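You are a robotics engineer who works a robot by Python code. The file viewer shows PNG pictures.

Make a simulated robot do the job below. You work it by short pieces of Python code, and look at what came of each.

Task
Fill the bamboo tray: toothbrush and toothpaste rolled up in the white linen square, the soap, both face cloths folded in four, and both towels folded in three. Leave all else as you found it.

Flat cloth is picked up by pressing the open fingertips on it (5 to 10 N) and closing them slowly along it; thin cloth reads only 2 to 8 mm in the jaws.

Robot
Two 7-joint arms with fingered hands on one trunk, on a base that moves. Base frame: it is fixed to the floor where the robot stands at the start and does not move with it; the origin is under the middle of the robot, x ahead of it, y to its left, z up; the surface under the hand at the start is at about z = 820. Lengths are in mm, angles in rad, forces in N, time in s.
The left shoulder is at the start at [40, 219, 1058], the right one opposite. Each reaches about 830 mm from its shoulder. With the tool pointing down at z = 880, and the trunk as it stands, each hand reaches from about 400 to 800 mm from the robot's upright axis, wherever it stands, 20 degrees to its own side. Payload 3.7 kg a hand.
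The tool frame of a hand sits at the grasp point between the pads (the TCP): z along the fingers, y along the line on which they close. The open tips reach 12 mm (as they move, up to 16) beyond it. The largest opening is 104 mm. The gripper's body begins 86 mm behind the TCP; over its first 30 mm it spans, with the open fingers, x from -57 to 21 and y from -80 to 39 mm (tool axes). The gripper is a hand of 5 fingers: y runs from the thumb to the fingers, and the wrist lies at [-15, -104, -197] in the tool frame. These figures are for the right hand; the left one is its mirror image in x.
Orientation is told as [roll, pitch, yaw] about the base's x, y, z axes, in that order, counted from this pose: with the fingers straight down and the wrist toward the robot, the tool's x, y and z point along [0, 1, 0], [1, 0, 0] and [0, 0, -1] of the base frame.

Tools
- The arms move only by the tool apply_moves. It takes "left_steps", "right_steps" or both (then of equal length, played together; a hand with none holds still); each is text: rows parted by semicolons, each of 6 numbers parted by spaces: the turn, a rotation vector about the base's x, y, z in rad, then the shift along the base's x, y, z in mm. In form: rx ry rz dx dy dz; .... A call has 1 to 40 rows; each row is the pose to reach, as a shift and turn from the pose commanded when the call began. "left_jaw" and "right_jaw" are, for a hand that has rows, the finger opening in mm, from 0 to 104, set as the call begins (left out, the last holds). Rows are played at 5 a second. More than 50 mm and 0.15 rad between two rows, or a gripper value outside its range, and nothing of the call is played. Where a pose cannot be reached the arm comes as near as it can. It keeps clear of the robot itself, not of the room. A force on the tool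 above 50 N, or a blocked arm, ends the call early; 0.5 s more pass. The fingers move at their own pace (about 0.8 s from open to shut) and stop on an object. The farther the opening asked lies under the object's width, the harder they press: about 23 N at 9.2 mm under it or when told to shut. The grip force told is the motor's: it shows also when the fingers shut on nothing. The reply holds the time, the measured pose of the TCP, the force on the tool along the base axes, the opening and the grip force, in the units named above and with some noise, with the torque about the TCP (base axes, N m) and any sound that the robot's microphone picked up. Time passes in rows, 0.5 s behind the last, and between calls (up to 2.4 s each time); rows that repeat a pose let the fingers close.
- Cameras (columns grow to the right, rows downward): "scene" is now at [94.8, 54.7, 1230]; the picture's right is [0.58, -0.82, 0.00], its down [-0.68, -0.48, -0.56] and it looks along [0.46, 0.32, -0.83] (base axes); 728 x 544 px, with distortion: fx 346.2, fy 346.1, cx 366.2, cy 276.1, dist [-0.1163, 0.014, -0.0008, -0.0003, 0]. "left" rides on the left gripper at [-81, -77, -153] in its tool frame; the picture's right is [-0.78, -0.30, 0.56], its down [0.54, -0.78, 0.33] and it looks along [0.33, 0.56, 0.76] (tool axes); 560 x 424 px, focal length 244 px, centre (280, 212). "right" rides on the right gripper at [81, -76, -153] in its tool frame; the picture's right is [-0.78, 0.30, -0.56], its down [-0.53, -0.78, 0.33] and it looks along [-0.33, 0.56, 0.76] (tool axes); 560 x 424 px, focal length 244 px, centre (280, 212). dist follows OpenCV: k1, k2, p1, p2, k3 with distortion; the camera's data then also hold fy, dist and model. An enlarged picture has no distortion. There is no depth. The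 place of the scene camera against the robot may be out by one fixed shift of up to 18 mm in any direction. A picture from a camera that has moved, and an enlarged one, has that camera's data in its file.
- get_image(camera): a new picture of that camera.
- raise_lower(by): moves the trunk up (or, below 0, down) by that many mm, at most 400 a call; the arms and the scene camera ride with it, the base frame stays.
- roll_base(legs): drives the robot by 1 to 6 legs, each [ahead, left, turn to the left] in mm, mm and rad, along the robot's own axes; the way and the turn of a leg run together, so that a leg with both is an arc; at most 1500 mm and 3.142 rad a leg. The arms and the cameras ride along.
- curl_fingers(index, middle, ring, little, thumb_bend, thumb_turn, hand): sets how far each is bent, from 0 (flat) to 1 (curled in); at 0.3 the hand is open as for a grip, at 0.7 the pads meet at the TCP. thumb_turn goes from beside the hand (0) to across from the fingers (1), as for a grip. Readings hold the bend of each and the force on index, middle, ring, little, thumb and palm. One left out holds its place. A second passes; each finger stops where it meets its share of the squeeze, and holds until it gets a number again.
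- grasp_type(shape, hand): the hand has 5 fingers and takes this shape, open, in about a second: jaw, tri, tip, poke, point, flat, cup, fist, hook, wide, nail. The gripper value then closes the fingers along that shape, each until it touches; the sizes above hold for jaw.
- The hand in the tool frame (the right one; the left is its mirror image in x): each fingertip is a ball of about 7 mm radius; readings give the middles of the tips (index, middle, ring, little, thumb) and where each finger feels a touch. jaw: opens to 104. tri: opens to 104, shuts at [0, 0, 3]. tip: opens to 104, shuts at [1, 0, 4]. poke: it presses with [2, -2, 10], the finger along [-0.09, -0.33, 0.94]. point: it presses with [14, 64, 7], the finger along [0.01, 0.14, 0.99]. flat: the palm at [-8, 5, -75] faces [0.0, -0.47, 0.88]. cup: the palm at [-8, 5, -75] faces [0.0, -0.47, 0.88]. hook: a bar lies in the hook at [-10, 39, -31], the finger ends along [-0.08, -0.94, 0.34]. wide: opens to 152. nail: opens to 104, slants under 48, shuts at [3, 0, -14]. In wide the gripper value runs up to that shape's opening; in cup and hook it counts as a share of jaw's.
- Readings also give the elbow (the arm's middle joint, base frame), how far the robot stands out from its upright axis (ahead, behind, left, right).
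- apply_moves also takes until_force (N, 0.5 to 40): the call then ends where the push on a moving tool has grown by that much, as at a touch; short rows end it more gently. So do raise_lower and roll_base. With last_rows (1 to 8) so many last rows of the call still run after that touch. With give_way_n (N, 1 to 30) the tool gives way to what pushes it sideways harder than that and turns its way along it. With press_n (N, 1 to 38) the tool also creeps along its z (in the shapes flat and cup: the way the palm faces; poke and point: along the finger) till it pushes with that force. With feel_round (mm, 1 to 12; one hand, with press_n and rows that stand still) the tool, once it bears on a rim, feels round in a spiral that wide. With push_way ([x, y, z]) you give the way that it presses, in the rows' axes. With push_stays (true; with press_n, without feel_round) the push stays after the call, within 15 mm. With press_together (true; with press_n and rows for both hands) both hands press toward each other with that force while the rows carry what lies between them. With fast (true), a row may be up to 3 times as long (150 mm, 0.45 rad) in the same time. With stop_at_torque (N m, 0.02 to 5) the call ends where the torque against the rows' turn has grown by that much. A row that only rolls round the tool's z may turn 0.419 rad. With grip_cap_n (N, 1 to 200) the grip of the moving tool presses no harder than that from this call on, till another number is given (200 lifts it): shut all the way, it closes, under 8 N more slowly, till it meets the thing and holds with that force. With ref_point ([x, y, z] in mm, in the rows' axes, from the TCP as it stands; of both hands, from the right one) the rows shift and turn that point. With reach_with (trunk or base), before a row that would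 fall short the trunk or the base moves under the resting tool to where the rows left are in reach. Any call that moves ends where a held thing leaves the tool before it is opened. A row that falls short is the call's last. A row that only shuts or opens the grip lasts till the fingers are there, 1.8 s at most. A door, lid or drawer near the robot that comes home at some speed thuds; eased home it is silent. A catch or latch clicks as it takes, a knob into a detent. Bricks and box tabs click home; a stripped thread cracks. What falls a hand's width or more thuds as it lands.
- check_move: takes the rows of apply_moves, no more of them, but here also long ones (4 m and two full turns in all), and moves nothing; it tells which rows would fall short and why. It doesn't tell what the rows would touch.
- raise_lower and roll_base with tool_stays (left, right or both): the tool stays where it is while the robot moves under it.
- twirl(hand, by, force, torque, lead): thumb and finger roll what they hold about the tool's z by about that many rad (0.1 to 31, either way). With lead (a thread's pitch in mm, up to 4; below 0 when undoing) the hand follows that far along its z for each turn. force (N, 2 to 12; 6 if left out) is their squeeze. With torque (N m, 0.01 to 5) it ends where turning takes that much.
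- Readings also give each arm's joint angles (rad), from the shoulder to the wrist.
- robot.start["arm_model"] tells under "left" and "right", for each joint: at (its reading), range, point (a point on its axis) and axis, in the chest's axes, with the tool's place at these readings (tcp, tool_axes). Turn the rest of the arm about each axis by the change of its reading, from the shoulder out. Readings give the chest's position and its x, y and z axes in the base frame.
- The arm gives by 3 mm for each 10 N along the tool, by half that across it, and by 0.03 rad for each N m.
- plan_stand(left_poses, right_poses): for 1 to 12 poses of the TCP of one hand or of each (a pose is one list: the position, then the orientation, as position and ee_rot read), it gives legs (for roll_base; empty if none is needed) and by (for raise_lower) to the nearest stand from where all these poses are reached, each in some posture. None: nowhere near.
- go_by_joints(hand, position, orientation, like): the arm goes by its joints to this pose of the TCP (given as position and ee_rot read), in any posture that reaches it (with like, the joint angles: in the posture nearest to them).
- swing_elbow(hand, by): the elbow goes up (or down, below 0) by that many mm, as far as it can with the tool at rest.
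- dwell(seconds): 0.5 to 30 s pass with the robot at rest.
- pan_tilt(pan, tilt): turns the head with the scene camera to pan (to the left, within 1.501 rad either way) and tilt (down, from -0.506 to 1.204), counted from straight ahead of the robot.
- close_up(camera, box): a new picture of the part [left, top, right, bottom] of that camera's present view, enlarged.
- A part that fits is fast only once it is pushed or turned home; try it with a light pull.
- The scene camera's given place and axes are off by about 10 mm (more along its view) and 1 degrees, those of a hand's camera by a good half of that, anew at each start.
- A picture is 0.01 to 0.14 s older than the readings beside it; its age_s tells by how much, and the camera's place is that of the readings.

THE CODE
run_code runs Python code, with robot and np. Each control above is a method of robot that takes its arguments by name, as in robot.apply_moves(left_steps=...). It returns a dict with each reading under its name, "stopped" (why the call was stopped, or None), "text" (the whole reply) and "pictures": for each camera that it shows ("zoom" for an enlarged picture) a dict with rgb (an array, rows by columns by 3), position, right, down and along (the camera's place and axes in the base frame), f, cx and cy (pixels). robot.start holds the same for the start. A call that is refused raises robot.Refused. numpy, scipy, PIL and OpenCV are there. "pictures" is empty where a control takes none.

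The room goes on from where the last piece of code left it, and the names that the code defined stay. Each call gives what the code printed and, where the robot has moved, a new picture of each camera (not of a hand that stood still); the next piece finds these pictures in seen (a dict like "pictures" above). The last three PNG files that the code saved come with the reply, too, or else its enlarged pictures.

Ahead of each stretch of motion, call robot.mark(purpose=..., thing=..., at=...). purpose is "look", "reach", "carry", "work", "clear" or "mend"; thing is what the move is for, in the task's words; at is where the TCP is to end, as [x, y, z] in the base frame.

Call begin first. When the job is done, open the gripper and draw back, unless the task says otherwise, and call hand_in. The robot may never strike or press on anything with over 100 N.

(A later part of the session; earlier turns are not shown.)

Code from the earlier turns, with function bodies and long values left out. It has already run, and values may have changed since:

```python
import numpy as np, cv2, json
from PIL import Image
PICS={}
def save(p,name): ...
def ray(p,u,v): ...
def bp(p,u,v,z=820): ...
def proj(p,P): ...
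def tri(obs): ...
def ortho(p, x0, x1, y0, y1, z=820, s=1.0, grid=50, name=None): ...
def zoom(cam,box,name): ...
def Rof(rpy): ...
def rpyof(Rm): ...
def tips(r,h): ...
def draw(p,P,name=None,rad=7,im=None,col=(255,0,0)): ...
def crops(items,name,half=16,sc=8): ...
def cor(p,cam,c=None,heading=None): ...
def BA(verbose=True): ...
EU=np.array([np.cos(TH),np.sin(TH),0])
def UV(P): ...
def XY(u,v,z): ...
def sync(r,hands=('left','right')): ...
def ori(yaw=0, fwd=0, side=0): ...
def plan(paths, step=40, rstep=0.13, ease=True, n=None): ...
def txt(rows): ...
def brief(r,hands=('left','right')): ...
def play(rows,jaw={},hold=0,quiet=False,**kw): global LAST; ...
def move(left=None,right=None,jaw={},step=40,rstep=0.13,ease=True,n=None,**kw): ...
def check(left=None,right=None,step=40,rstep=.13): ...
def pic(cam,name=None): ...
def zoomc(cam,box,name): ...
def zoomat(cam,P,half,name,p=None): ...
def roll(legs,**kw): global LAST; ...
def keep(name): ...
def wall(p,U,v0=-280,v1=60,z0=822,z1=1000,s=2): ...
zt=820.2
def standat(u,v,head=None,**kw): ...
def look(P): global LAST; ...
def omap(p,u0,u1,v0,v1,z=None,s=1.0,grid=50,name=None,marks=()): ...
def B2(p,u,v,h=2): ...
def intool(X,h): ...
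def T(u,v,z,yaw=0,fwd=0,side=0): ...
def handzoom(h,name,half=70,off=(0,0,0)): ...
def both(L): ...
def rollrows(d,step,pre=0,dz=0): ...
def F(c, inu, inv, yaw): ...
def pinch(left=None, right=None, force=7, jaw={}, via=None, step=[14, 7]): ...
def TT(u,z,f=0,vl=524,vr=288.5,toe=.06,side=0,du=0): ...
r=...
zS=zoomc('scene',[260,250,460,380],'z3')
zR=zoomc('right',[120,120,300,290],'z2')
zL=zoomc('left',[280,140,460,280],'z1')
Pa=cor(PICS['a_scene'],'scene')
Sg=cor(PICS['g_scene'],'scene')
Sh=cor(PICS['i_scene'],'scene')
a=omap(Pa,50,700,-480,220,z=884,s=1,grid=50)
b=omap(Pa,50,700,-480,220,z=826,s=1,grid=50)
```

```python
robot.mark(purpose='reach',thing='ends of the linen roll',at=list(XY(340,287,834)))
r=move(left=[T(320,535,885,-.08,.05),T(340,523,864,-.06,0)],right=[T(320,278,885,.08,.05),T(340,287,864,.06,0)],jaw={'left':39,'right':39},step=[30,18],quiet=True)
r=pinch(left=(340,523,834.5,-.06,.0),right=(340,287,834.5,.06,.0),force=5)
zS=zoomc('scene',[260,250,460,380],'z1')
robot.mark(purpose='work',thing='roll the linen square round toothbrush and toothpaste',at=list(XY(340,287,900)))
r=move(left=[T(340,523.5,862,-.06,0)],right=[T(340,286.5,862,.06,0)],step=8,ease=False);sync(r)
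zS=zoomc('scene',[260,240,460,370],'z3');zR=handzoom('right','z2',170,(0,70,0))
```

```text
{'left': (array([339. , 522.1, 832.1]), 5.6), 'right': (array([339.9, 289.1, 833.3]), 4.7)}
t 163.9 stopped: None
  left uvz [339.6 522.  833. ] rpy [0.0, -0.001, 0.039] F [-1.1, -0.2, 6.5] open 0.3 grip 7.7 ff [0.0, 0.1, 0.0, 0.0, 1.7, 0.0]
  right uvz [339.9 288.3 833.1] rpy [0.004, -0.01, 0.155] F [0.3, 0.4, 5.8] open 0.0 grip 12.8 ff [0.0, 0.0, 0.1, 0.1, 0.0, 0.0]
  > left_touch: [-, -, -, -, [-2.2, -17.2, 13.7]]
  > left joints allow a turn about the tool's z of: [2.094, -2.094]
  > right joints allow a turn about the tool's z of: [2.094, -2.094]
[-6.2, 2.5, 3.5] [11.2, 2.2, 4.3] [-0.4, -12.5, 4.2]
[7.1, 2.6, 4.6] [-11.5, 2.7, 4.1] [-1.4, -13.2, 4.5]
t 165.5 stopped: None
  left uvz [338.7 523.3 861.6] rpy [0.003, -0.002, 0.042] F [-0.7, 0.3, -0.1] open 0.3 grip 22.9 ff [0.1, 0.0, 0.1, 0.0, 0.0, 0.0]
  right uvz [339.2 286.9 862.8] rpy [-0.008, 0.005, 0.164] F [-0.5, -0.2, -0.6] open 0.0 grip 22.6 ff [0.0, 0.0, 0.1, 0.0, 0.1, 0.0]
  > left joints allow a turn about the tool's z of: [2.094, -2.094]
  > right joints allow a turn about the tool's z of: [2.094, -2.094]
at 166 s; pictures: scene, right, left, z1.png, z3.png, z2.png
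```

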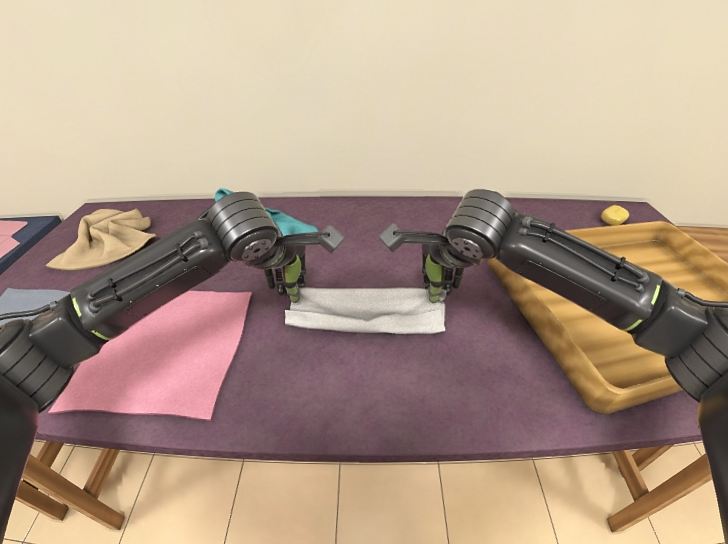

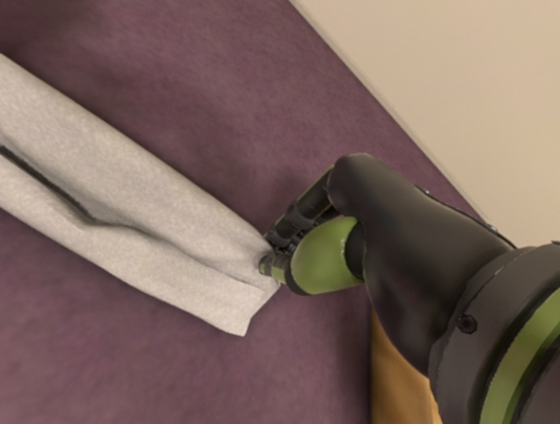

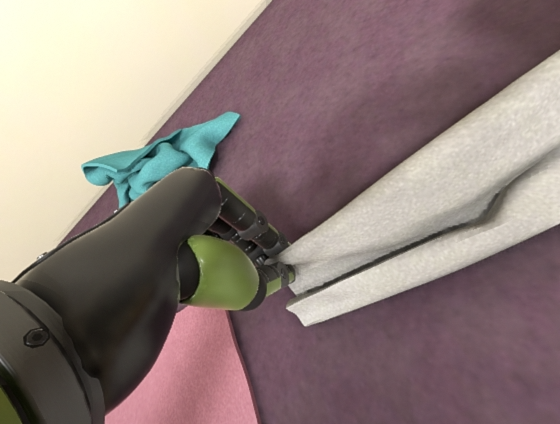

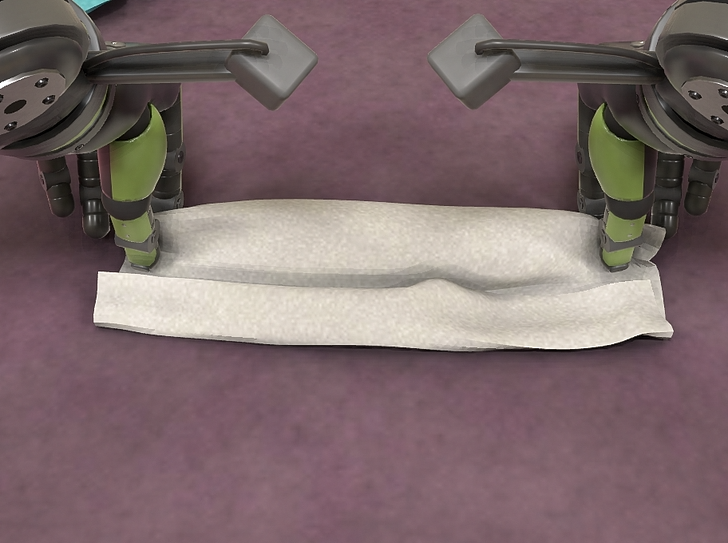

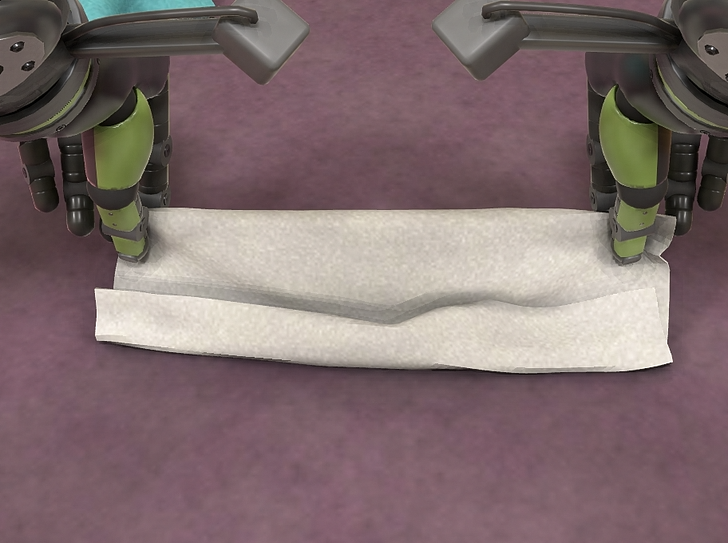

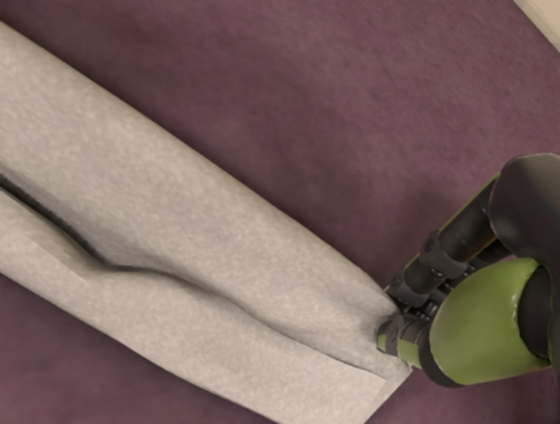

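```python
kw=both([TT(345,892,-.35,524,286)])
check(**kw,step=8,rstep=.08)
r=move(**kw,step=8,rstep=.08)
zS=zoomc('scene',[260,230,460,360],'z3');zR=handzoom('right','z2',190,(0,90,-20));zL=handzoom('left','z1',190,(0,-90,-20))
```

```text
6 rows: every row is in reach
left fingertips at the last pose, as now bent (base frame): [[293.0, 550.0, 887.0], [290.0, 569.0, 888.0], [290.0, 585.0, 891.0], [295.0, 600.0, 903.0], [281.0, 556.0, 892.0]]
right fingertips at the last pose, as now bent (base frame): [[315.0, 325.0, 886.0], [317.0, 309.0, 886.0], [319.0, 291.0, 890.0], [327.0, 278.0, 902.0], [303.0, 316.0, 891.0]]
t 170.1 stopped: None
  left uvz [346.4 523.5 893.3] rpy [0.001, 0.349, 0.043] F [0.0, -1.7, 0.0] open 0.3 grip 22.7 ff [0.1, 0.1, 0.1, 0.0, 0.0, 0.0]
  right uvz [344.2 285.5 891.6] rpy [0.001, 0.349, 0.161] F [-0.3, 0.8, 0.5] open 0.0 grip 23.0 ff [0.0, 0.0, 0.0, 0.1, 0.1, 0.0]
  > left joints allow a turn about the tool's z of: [1.222, -1.396]
  > right joints allow a turn about the tool's z of: [1.396, -1.222]
at 171 s; pictures: scene, right, left, z3.png, z2.png, z1.png
```

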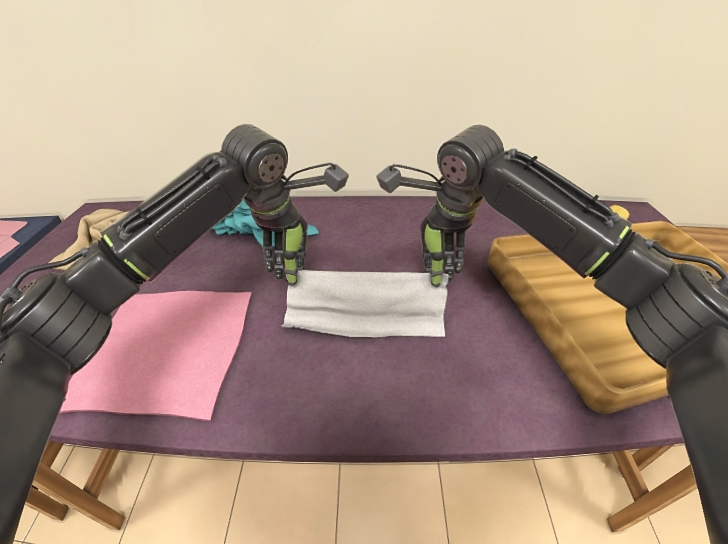

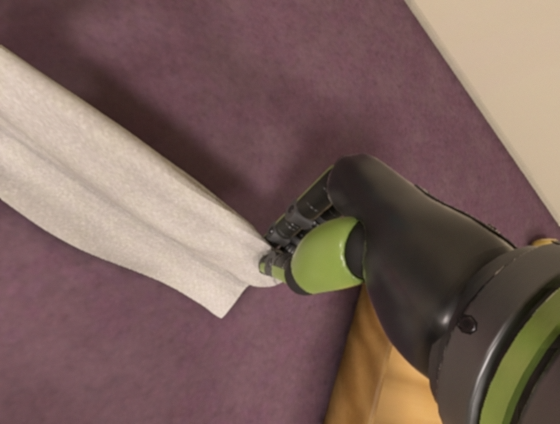

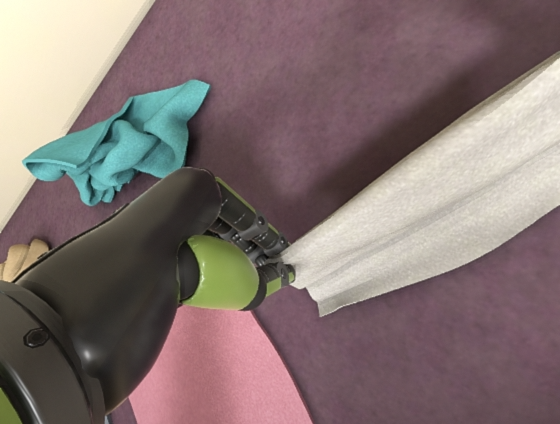

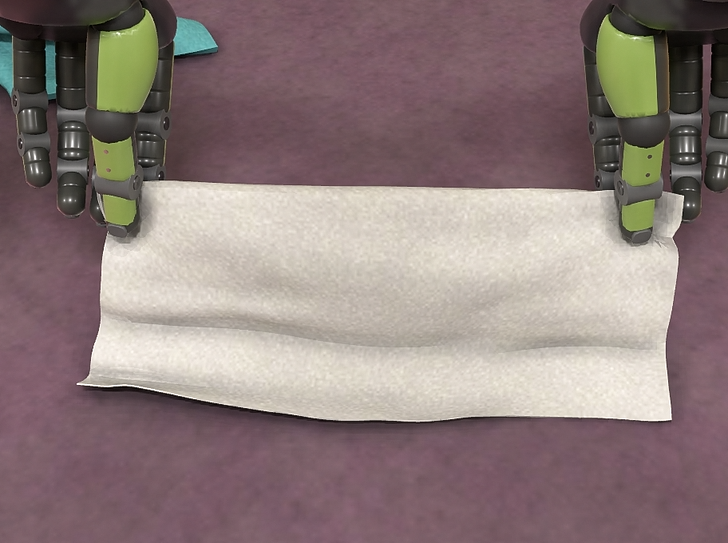

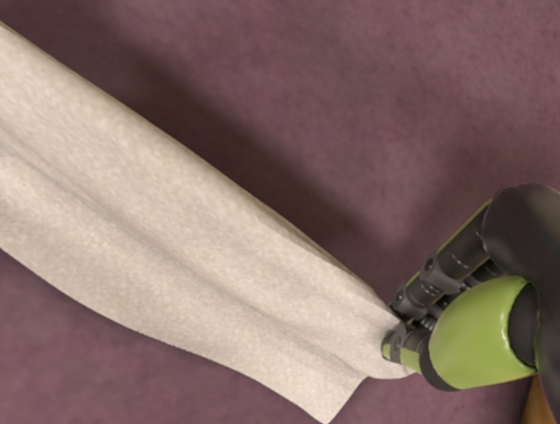

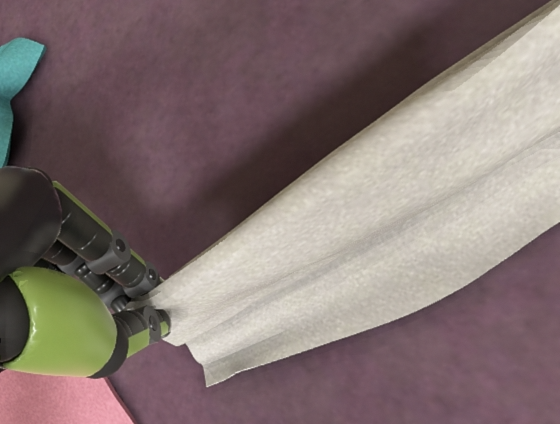

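```python
kw=both([TT(335,935,-.5,524,286)])
check(**kw,step=10,rstep=.08)
r=move(**kw,step=10,rstep=.08)
zS=zoomc('scene',[260,220,460,360],'z3');zR=handzoom('right','z2',190,(0,90,-20));zL=handzoom('left','z1',190,(0,-90,-20))
```

```text
6 rows: every row is in reach
left fingertips at the last pose, as now bent (base frame): [[282.0, 549.0, 930.0], [280.0, 568.0, 931.0], [280.0, 584.0, 934.0], [287.0, 599.0, 945.0], [271.0, 555.0, 936.0]]
right fingertips at the last pose, as now bent (base frame): [[304.0, 324.0, 929.0], [306.0, 307.0, 930.0], [309.0, 290.0, 933.0], [319.0, 277.0, 944.0], [294.0, 315.0, 935.0]]
t 173.9 stopped: None
  left uvz [335.5 522.5 935.7] rpy [-0.003, 0.503, 0.043] F [-0.5, -0.5, -0.9] open 0.3 grip 22.9 ff [0.1, 0.0, 0.0, 0.0, 0.1, 0.1]
  right uvz [334.8 285.4 934.6] rpy [0.005, 0.502, 0.159] F [0.7, 1.3, 0.0] open 0.0 grip 22.9 ff [0.0, 0.1, 0.1, 0.0, 0.0, 0.0]
  > left joints allow a turn about the tool's z of: [1.047, -1.047]
  > right joints allow a turn about the tool's z of: [1.047, -1.047]
at 174 s; pictures: scene, right, left, z3.png, z2.png, z1.png
```

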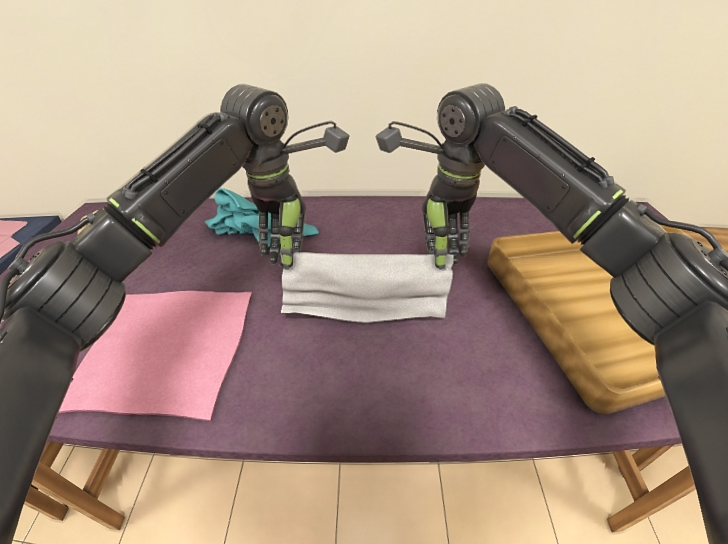

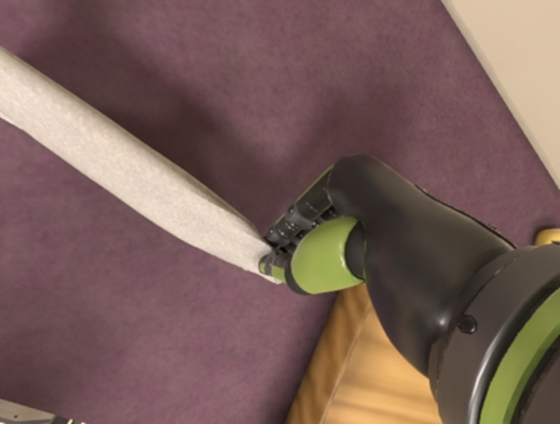

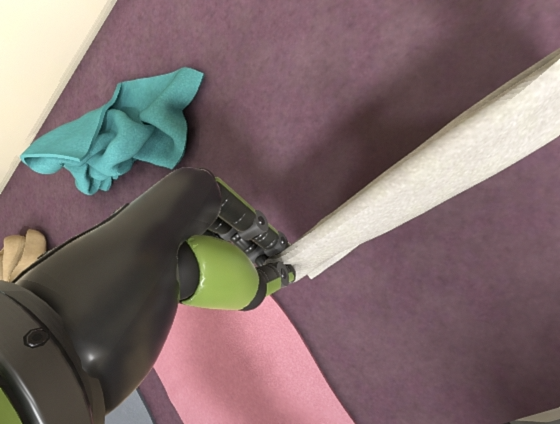

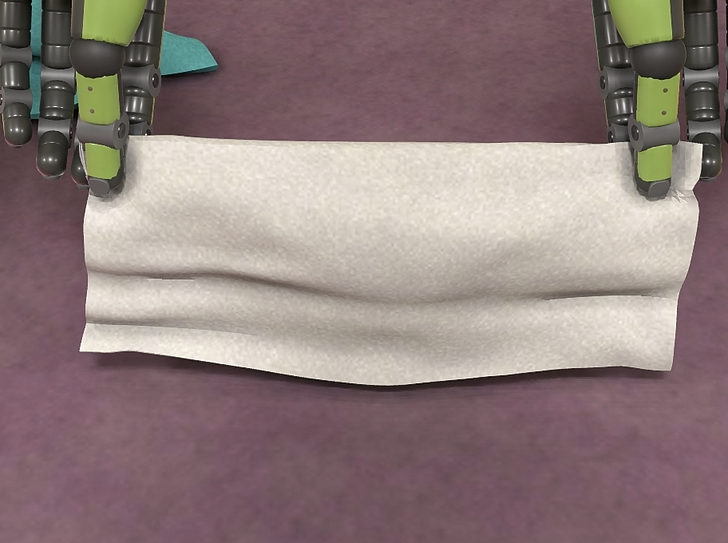

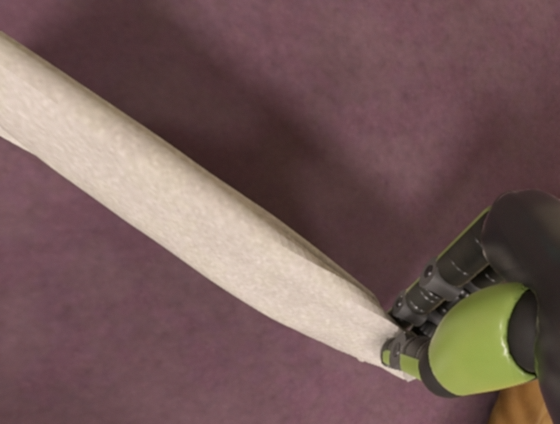

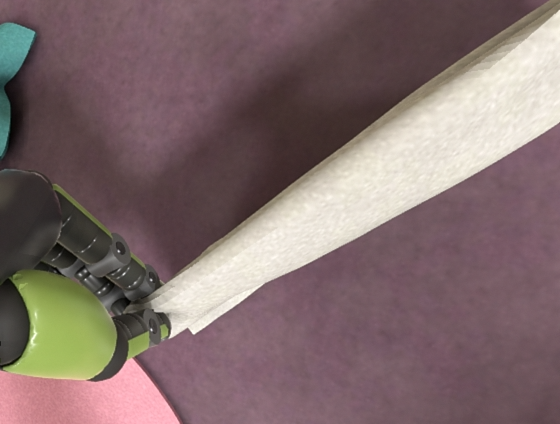

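```python
o,d=ray(zS,385,385);t=(318-o@EU)/(d@EU);print(UV(o+t*d))
kw=both([TT(312,914,-.55,524,286),TT(272,888,-.62,524,286),TT(234,864,-.68,524,286),TT(212,848,-.7,523.5,286.5)])
check(**kw,step=12,rstep=.08)
r=move(**kw,step=12,rstep=.08)
zS=zoomc('scene',[250,290,470,440],'z3');zR=handzoom('right','z2',190,(0,90,-20));zL=handzoom('left','z1',190,(0,-90,-20))
```

```text
[318.  400.6 809.9]
14 rows: every row is in reach
left fingertips at the last pose, as now bent (base frame): [[159.0, 536.0, 843.0], [157.0, 555.0, 845.0], [157.0, 571.0, 847.0], [166.0, 586.0, 856.0], [150.0, 543.0, 852.0]]
right fingertips at the last pose, as now bent (base frame): [[181.0, 311.0, 842.0], [183.0, 295.0, 843.0], [186.0, 278.0, 846.0], [198.0, 266.0, 855.0], [172.0, 303.0, 851.0]]
t 177.6 stopped: None
  left uvz [211.2 523.8 848.6] rpy [-0.007, 0.697, 0.043] F [-0.7, -1.1, -0.4] open 0.3 grip 22.3 ff [0.0, 0.0, 0.1, 0.0, 0.0, 0.1]
  right uvz [212.9 285.9 848.1] rpy [0.001, 0.698, 0.155] F [-0.6, 0.5, -0.2] open 0.0 grip 22.6 ff [0.0, 0.0, 0.0, 0.0, 0.0, 0.0]
  > left joints allow a turn about the tool's z of: [1.92, -1.571]
  > right joints allow a turn about the tool's z of: [1.571, -1.92]
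at 178 s; pictures: scene, right, left, z3.png, z2.png, z1.png
```

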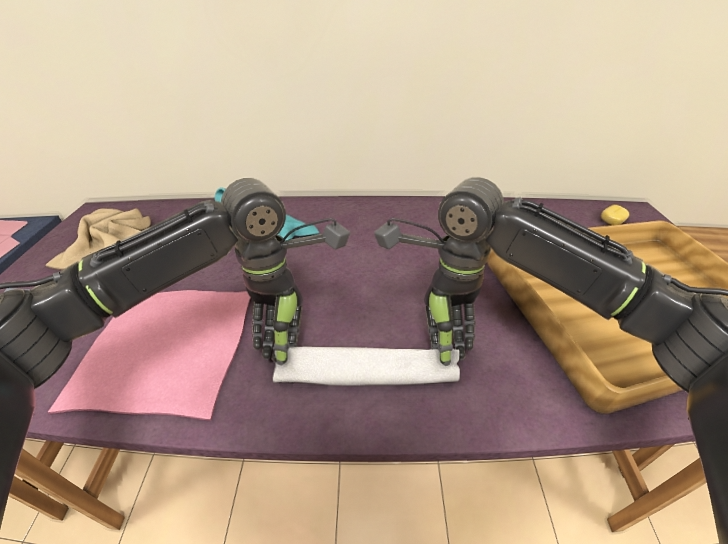

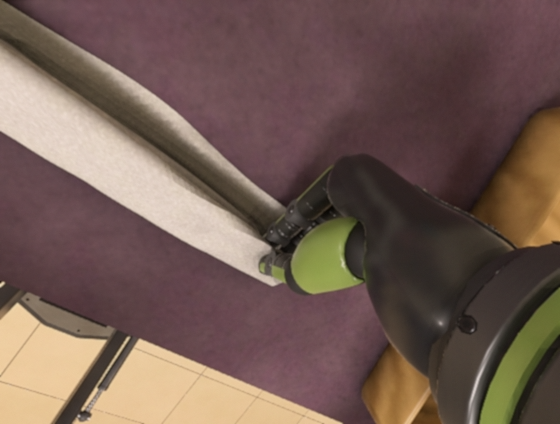

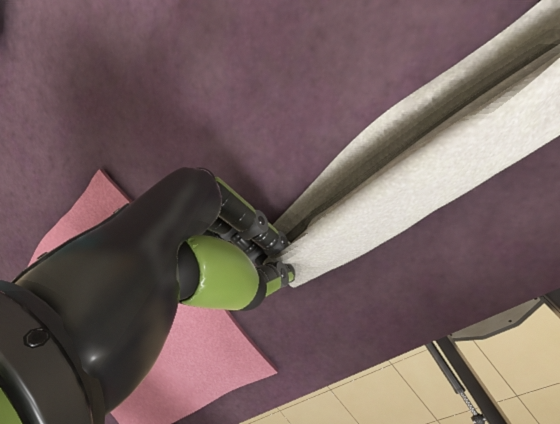

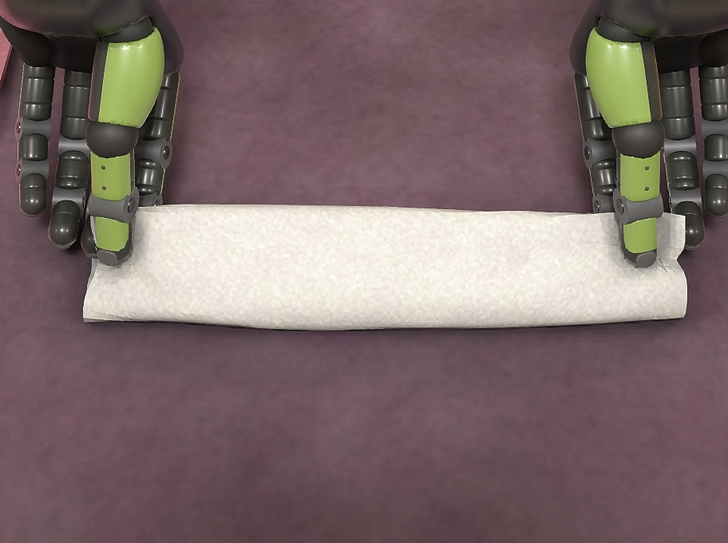

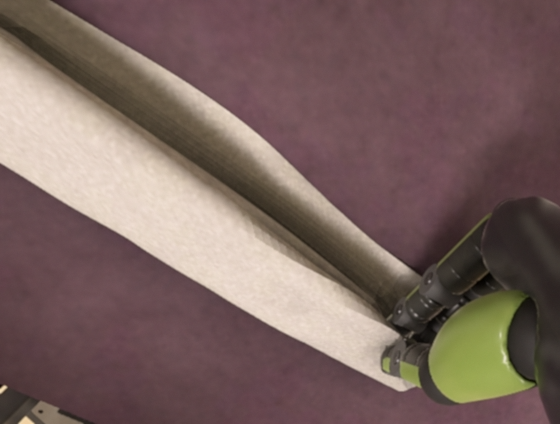

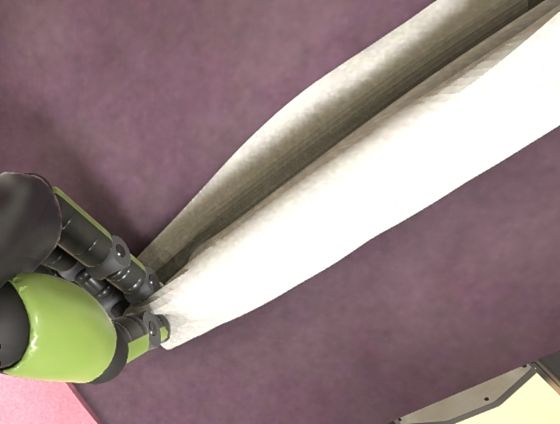

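```python
r=move(**both([TT(212,847,-.7,523,287)]),jaw={'left':18,'right':18},n=1,hold=1,quiet=True)
r=move(left=[T(228,530,868,-.06,-.65),T(240,540,895,-.08,-.55)],right=[T(228,280,868,.06,-.65),T(240,268,895,.08,-.55)],step=[12,20]);sync(r)
zS=zoomc('scene',[250,290,470,440],'z3');zR=zoomat('right',XY(205,350,830),160,'z2');zL=zoomat('left',XY(205,460,830),160,'z1')
```

```text
t 180.2 stopped: None
  left uvz [240.2 540.9 897. ] rpy [0.001, 0.552, 0.023] F [0.4, -0.3, 0.4] open 18.4 grip 0.0 ff [0.0, 0.0, 0.0, 0.1, 0.1, 0.0]
  right uvz [241.2 266.9 895.1] rpy [0.003, 0.549, 0.18] F [0.2, -0.4, 0.6] open 20.1 grip 0.1 ff [0.0, 0.0, 0.0, 0.0, 0.0, 0.0]
  > left joints allow a turn about the tool's z of: [1.745, -1.745]
  > right joints allow a turn about the tool's z of: [1.745, -1.745]
at 180 s; pictures: scene, right, left, z3.png, z2.png, z1.png
```

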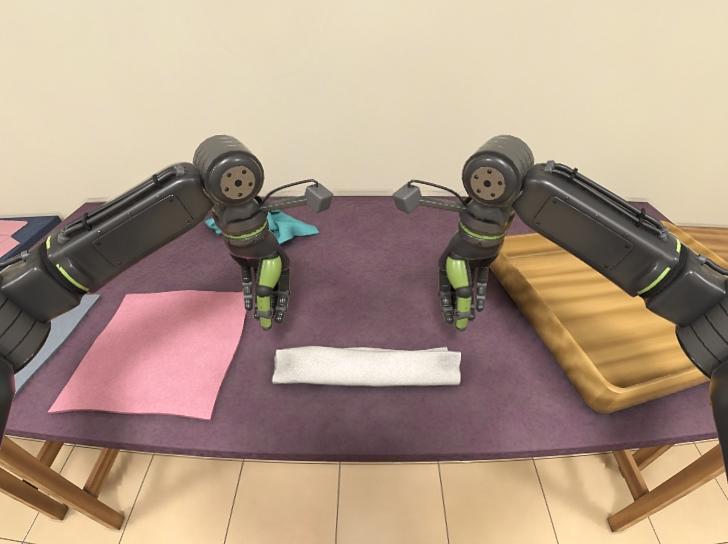

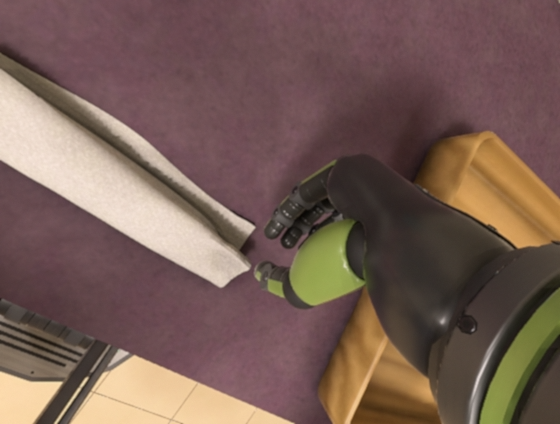

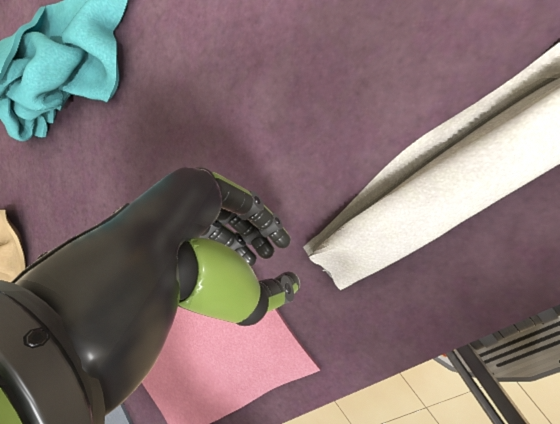

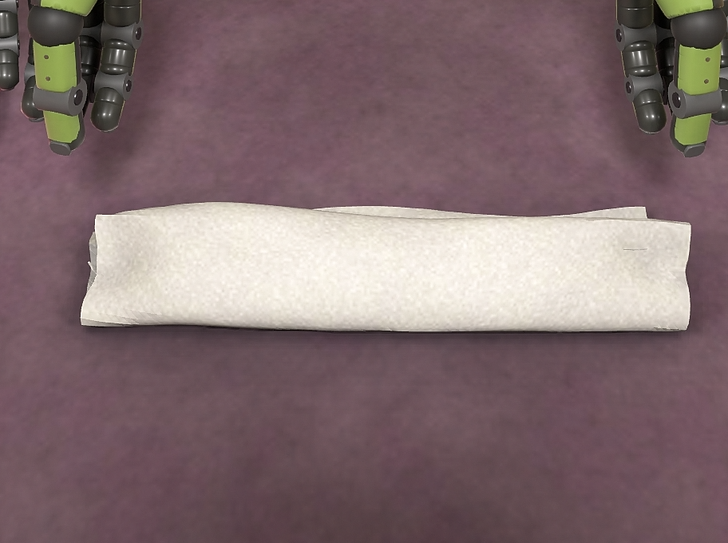

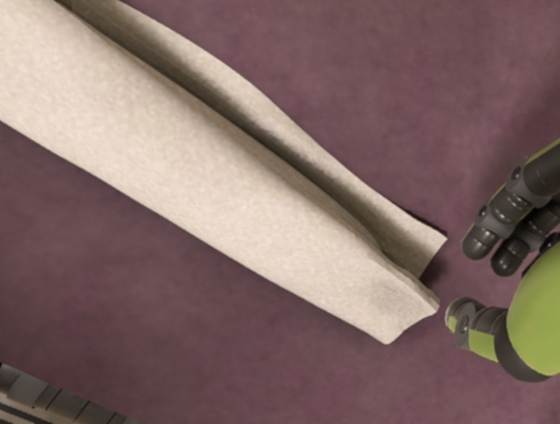

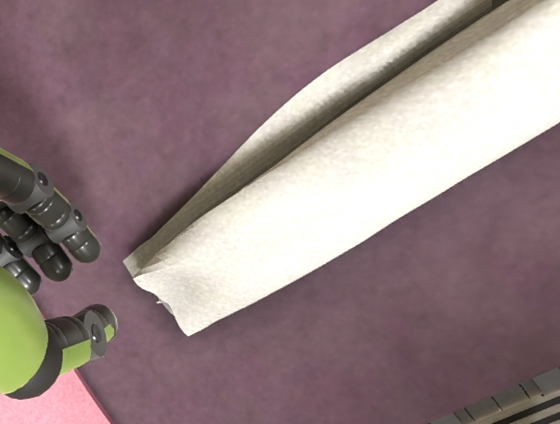

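```python
A=keep('j')
print('R: tail corner',B2(zR,447,238,3),'front',UV(tri([(zR,438,305),(zS,691,224)])[0]),'rear',UV(tri([(zR,387,344),(zS,687,329)])[0]),'tail@v290',B2(zR,400,212,3),'tail mid',B2(zR,240,80,2),'roll front mid',B2(zR,215,120,12))
print('L: tail corner',B2(zL,123,262,3),'tail',B2(zL,170,222,3),B2(zL,300,92,2),'front',UV(tri([(zL,133,275),(zS,96,215)])[0]),'rear',UV(tri([(zL,189,335),(zS,82,324)])[0]))
```

```text
R: tail corner [244.7 269.6 823.2] front [213.7 258.8 852.9] rear [175.6 262.2 827.3] tail@v290 [240.7 301.2 823.2] tail mid [246.5 403.7 822.2] roll front mid [224.5 398.4 832.2]
L: tail corner [231.  545.8 823.2] tail [233.8 508.7 823.2] [247.9 416.4 822.2] front [224.1 537.2 845.9] rear [176.9 537.7 828. ]
at 180 s; pictures: none, as the robot has not moved
```

```python
robot.mark(purpose='reach',thing='the linen roll',at=list(XY(206,284,834)))
r=move(left=[T(215,526,885,-.07,-.2),T(202,520,866,-.06,0)],right=[T(218,279,885,.07,-.2),T(206.5,284,866,.06,0)],jaw={'left':47,'right':57},step=[30,18],quiet=True)
r=pinch(left=(202,520,834.5,-.06,.0),right=(206.5,284,834.5,.06,.0),force=5)
zS=zoomc('scene',[250,290,470,440],'z1')
robot.mark(purpose='carry',thing='the linen roll',at=list(XY(224,-220,850)))
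r=move(left=[T(203,520.5,865,-.06,-.05),T(205,520.5,890,-.06,-.2)],right=[T(206,283.5,865,.06,-.05),T(205,283.5,890,.06,-.2)],step=[9,14]);sync(r)
zS=zoomc('scene',[250,270,470,420],'z3');zR=handzoom('right','z2',170,(0,70,0))
```

```text
{'left': (array([202.6, 519.8, 833.1]), 4.1), 'right': (array([206. , 285. , 831.9]), 5.5)}
t 186.0 stopped: None
  left uvz [203.8 520.2 832.6] rpy [-0.003, -0.005, 0.04] F [0.7, -0.3, 3.4] open 13.3 grip 0.1 ff [0.0, 0.0, 0.0, 0.1, 0.0, 0.1]
  right uvz [205.9 285.2 832.2] rpy [0.002, 0.0, 0.162] F [-1.6, -0.3, 7.2] open 20.7 grip 0.1 ff [0.1, 0.0, 0.1, 0.0, 5.8, 0.0]
  > right_touch: [-, -, -, -, [3.4, -25.1, 11.6]]
  > left joints allow a turn about the tool's z of: [4.014, -1.745]
  > right joints allow a turn about the tool's z of: [1.745, -4.014]
[-6.4, 12.2, 4.7] [10.9, 11.0, 4.6] [-0.6, -16.2, 3.1]
[6.2, 18.3, 3.9] [-10.8, 11.9, 3.6] [-0.8, -21.9, 3.0]
t 188.7 stopped: None
  left uvz [203.4 520.2 890.3] rpy [0.005, 0.202, 0.043] F [-0.5, -0.7, -0.5] open 0.0 grip 22.3 ff [0.0, 0.0, 0.0, 0.0, 0.0, 0.0]
  right uvz [203.7 284.  889.4] rpy [-0.006, 0.196, 0.159] F [-0.5, 0.9, -1.0] open 0.1 grip 23.0 ff [0.0, 0.0, 0.0, 0.0, 0.0, 0.0]
  > left joints allow a turn about the tool's z of: [3.665, -2.443]
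  > right joints allow a turn about the tool's z of: [2.443, -3.665]
at 189 s; pictures: scene, right, left, z1.png, z3.png, z2.png
```

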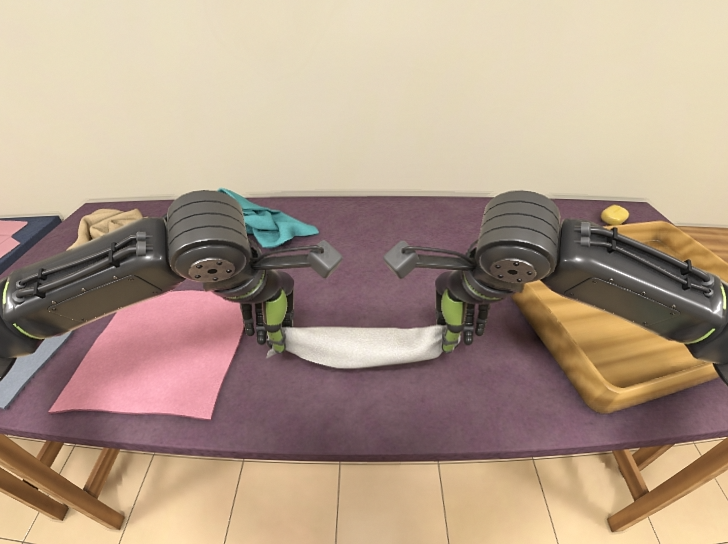

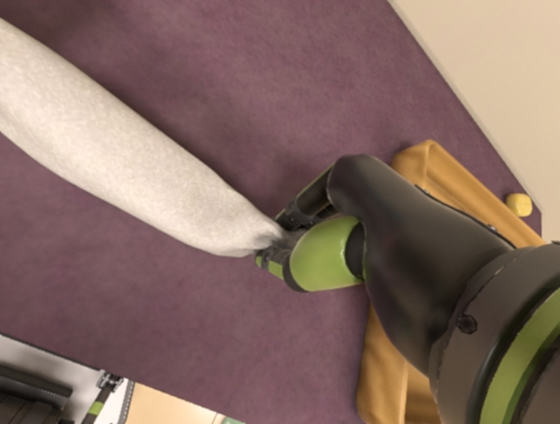

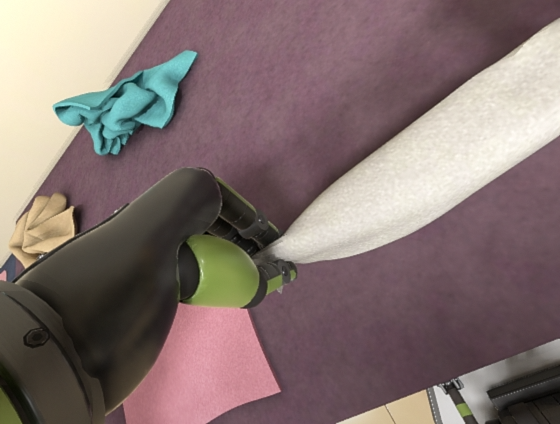

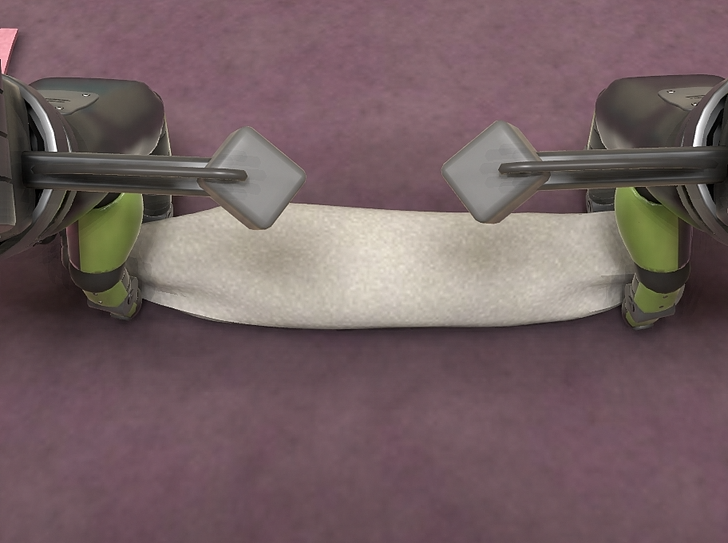

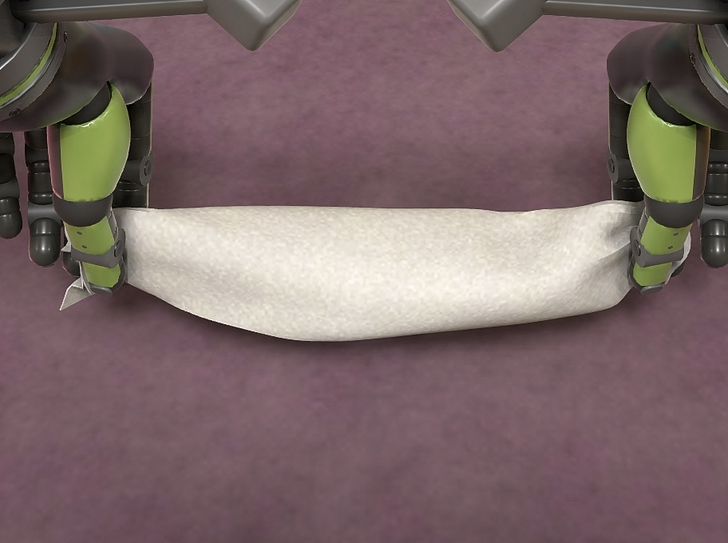

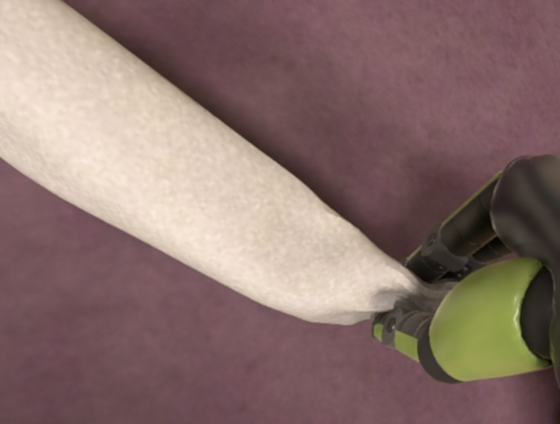

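```python
TY=0.185;TC=np.array([342.,-131.])
def tray(a,b): return TC+a*np.array([np.cos(TY),np.sin(TY)])+b*np.array([-np.sin(TY),np.cos(TY)])
def pair(c,half,z,yaw,f=0,toe=.06,side=0):
    n=np.array([-np.sin(yaw),np.cos(yaw)]);c=np.array(c,float)
    return dict(left=T(*(c+half*n),z,yaw-toe,f,-side),right=T(*(c-half*n),z,yaw+toe,f,side))
kw=both([pair((215,402),118.5,925,.08,-.3),pair((235,402),118.5,950,TY,-.35)])
check(**kw,step=22,rstep=.06)
r=move(**kw,step=22,rstep=.06,quiet=True)
r=standat(-245,-104);brief(r)
zS=zoomc('scene',[180,200,580,480],'z3')
```

```text
6 rows: every row is in reach
left fingertips at the last pose, as now bent (base frame): [[165.0, 531.0, 943.0], [155.0, 549.0, 948.0], [154.0, 565.0, 950.0], [156.0, 581.0, 961.0], [152.0, 534.0, 949.0]]
right fingertips at the last pose, as now bent (base frame): [[230.0, 317.0, 942.0], [229.0, 301.0, 947.0], [236.0, 282.0, 951.0], [247.0, 270.0, 962.0], [219.0, 310.0, 950.0]]
base [-226.9, -123.8, 0.109] None
stand uv [-238.2 -100.3] 0.008185128305083764
t 225.1 stopped: None
  left uvz [210.8  15.  950.1] rpy [-0.004, 0.348, 0.226] F [0.3, -0.5, -0.6] open 0.0 grip 23.2 ff [0.2, 0.0, 0.0, 0.0, 0.0, 0.0]
  right uvz [ 254.1 -217.4  950.8] rpy [0.003, 0.352, 0.351] F [0.1, 1.3, -1.1] open 0.1 grip 23.2 ff [0.0, 0.1, 0.0, 0.0, 0.1, 0.0]
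at 225 s; pictures: scene, right, left, z3.png
```

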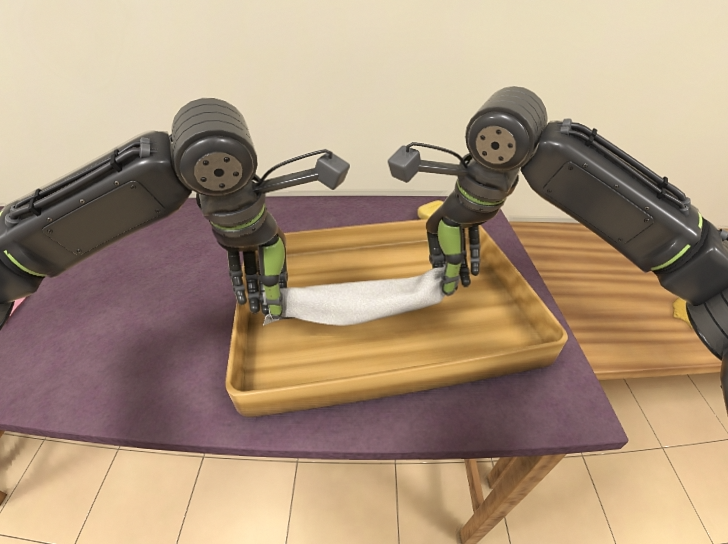

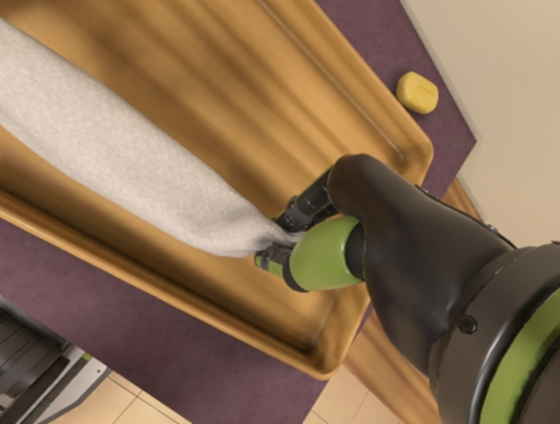

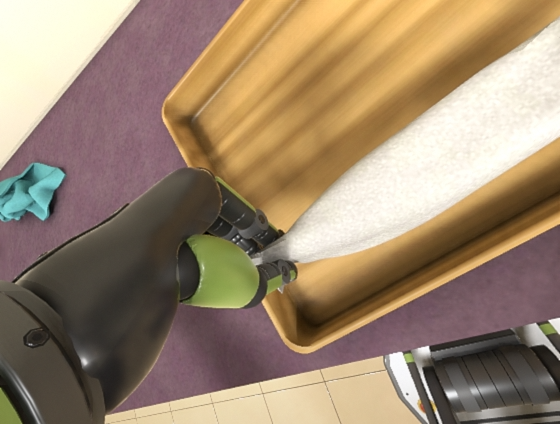

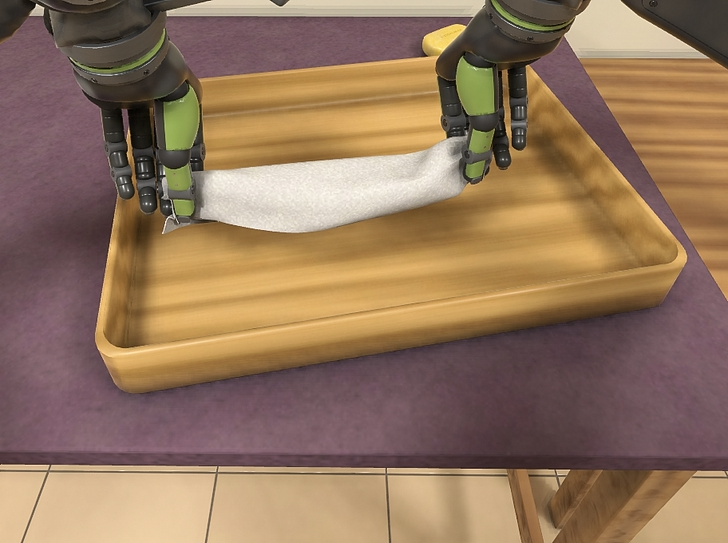

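```python
A=keep('k')
def poly(p,pts,im,col=(255,0,0)):
    P=np.vstack([np.linspace(a,b,20) for a,b in zip(pts,pts[1:]+pts[:1])]);ok=(P-p['position'])@p['along']>30
    for q in proj(p,P[ok]):
        if abs(q).max()<3000: cv2.circle(im,(int(q[0]),int(q[1])),1,col,-1)
    return im
def trayov(p,name,ha=186,hb=245,z=880):
    im=p['rgb'].copy()
    poly(p,[XY(*tray(a,b),z) for a,b in[(ha,hb),(ha,-hb),(-ha,-hb),(-ha,hb)]],im)
    poly(p,[XY(*tray(a,b),826) for a,b in[(175,233),(175,-233),(-175,-233),(-175,233)]],im,(0,0,255))
    Image.fromarray(im).save(name+'.png')
trayov(zS,'d1');trayov(A['left'],'d2');trayov(A['right'],'d3')
```

```text
at 225 s; pictures: d1.png, d2.png, d3.png
```

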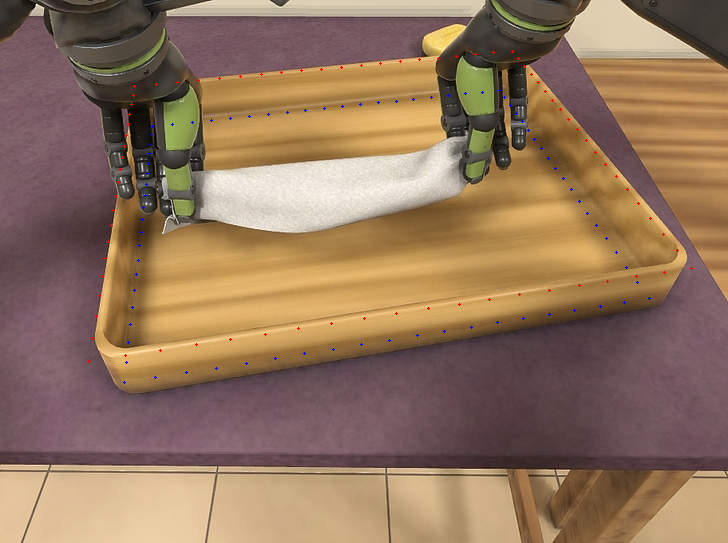

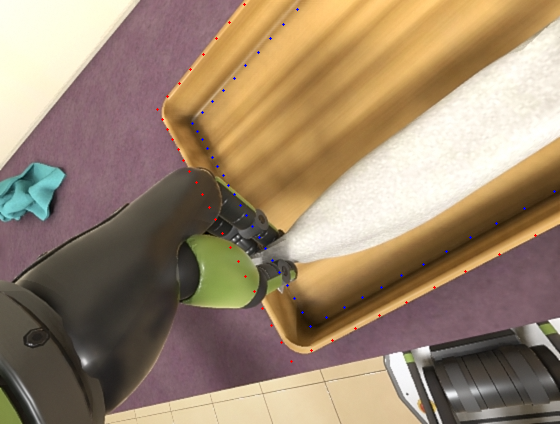

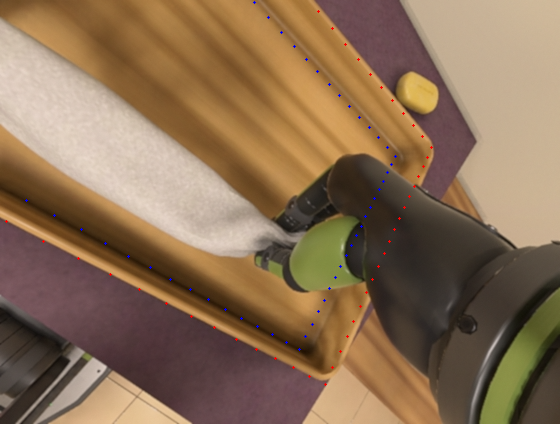

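```python
kw=both([pair(tray(-82,48),118.5,905,TY,-.4),pair(tray(-100,48),118.5,870,TY,-.5),pair(tray(-122,48),118,854,TY,-.55)])
check(**kw,step=[22,14,9],rstep=.06)
robot.mark(purpose='carry',thing='the linen roll',at=list(kw['right'][-1][0]))
r=move(**kw,step=[22,14,9],rstep=.06)
zR=handzoom('right','z2',190,(0,90,-20));zL=handzoom('left','z1',190,(0,-90,-20))
```

```text
10 rows: every row is in reach
left fingertips at the last pose, as now bent (base frame): [[192.0, 22.0, 847.0], [183.0, 39.0, 852.0], [183.0, 55.0, 854.0], [186.0, 72.0, 864.0], [181.0, 25.0, 855.0]]
right fingertips at the last pose, as now bent (base frame): [[258.0, -192.0, 844.0], [257.0, -207.0, 850.0], [265.0, -226.0, 854.0], [278.0, -237.0, 864.0], [248.0, -198.0, 854.0]]
t 227.6 stopped: None
  left uvz [190.8   8.6 854.4] rpy [0.006, 0.545, 0.225] F [0.2, -0.7, -0.3] open 0.0 grip 23.2 ff [0.1, 0.1, 0.0, 0.0, 0.0, 0.0]
  right uvz [ 234.8 -223.9  852.9] rpy [0.006, 0.545, 0.351] F [-0.7, 1.8, 0.7] open 0.1 grip 22.4 ff [0.0, 0.0, 0.0, 0.0, 0.0, 0.0]
  > left joints allow a turn about the tool's z of: [2.443, -1.745]
  > right joints allow a turn about the tool's z of: [1.92, -1.745]
at 228 s; pictures: scene, right, left, z2.png, z1.png
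```

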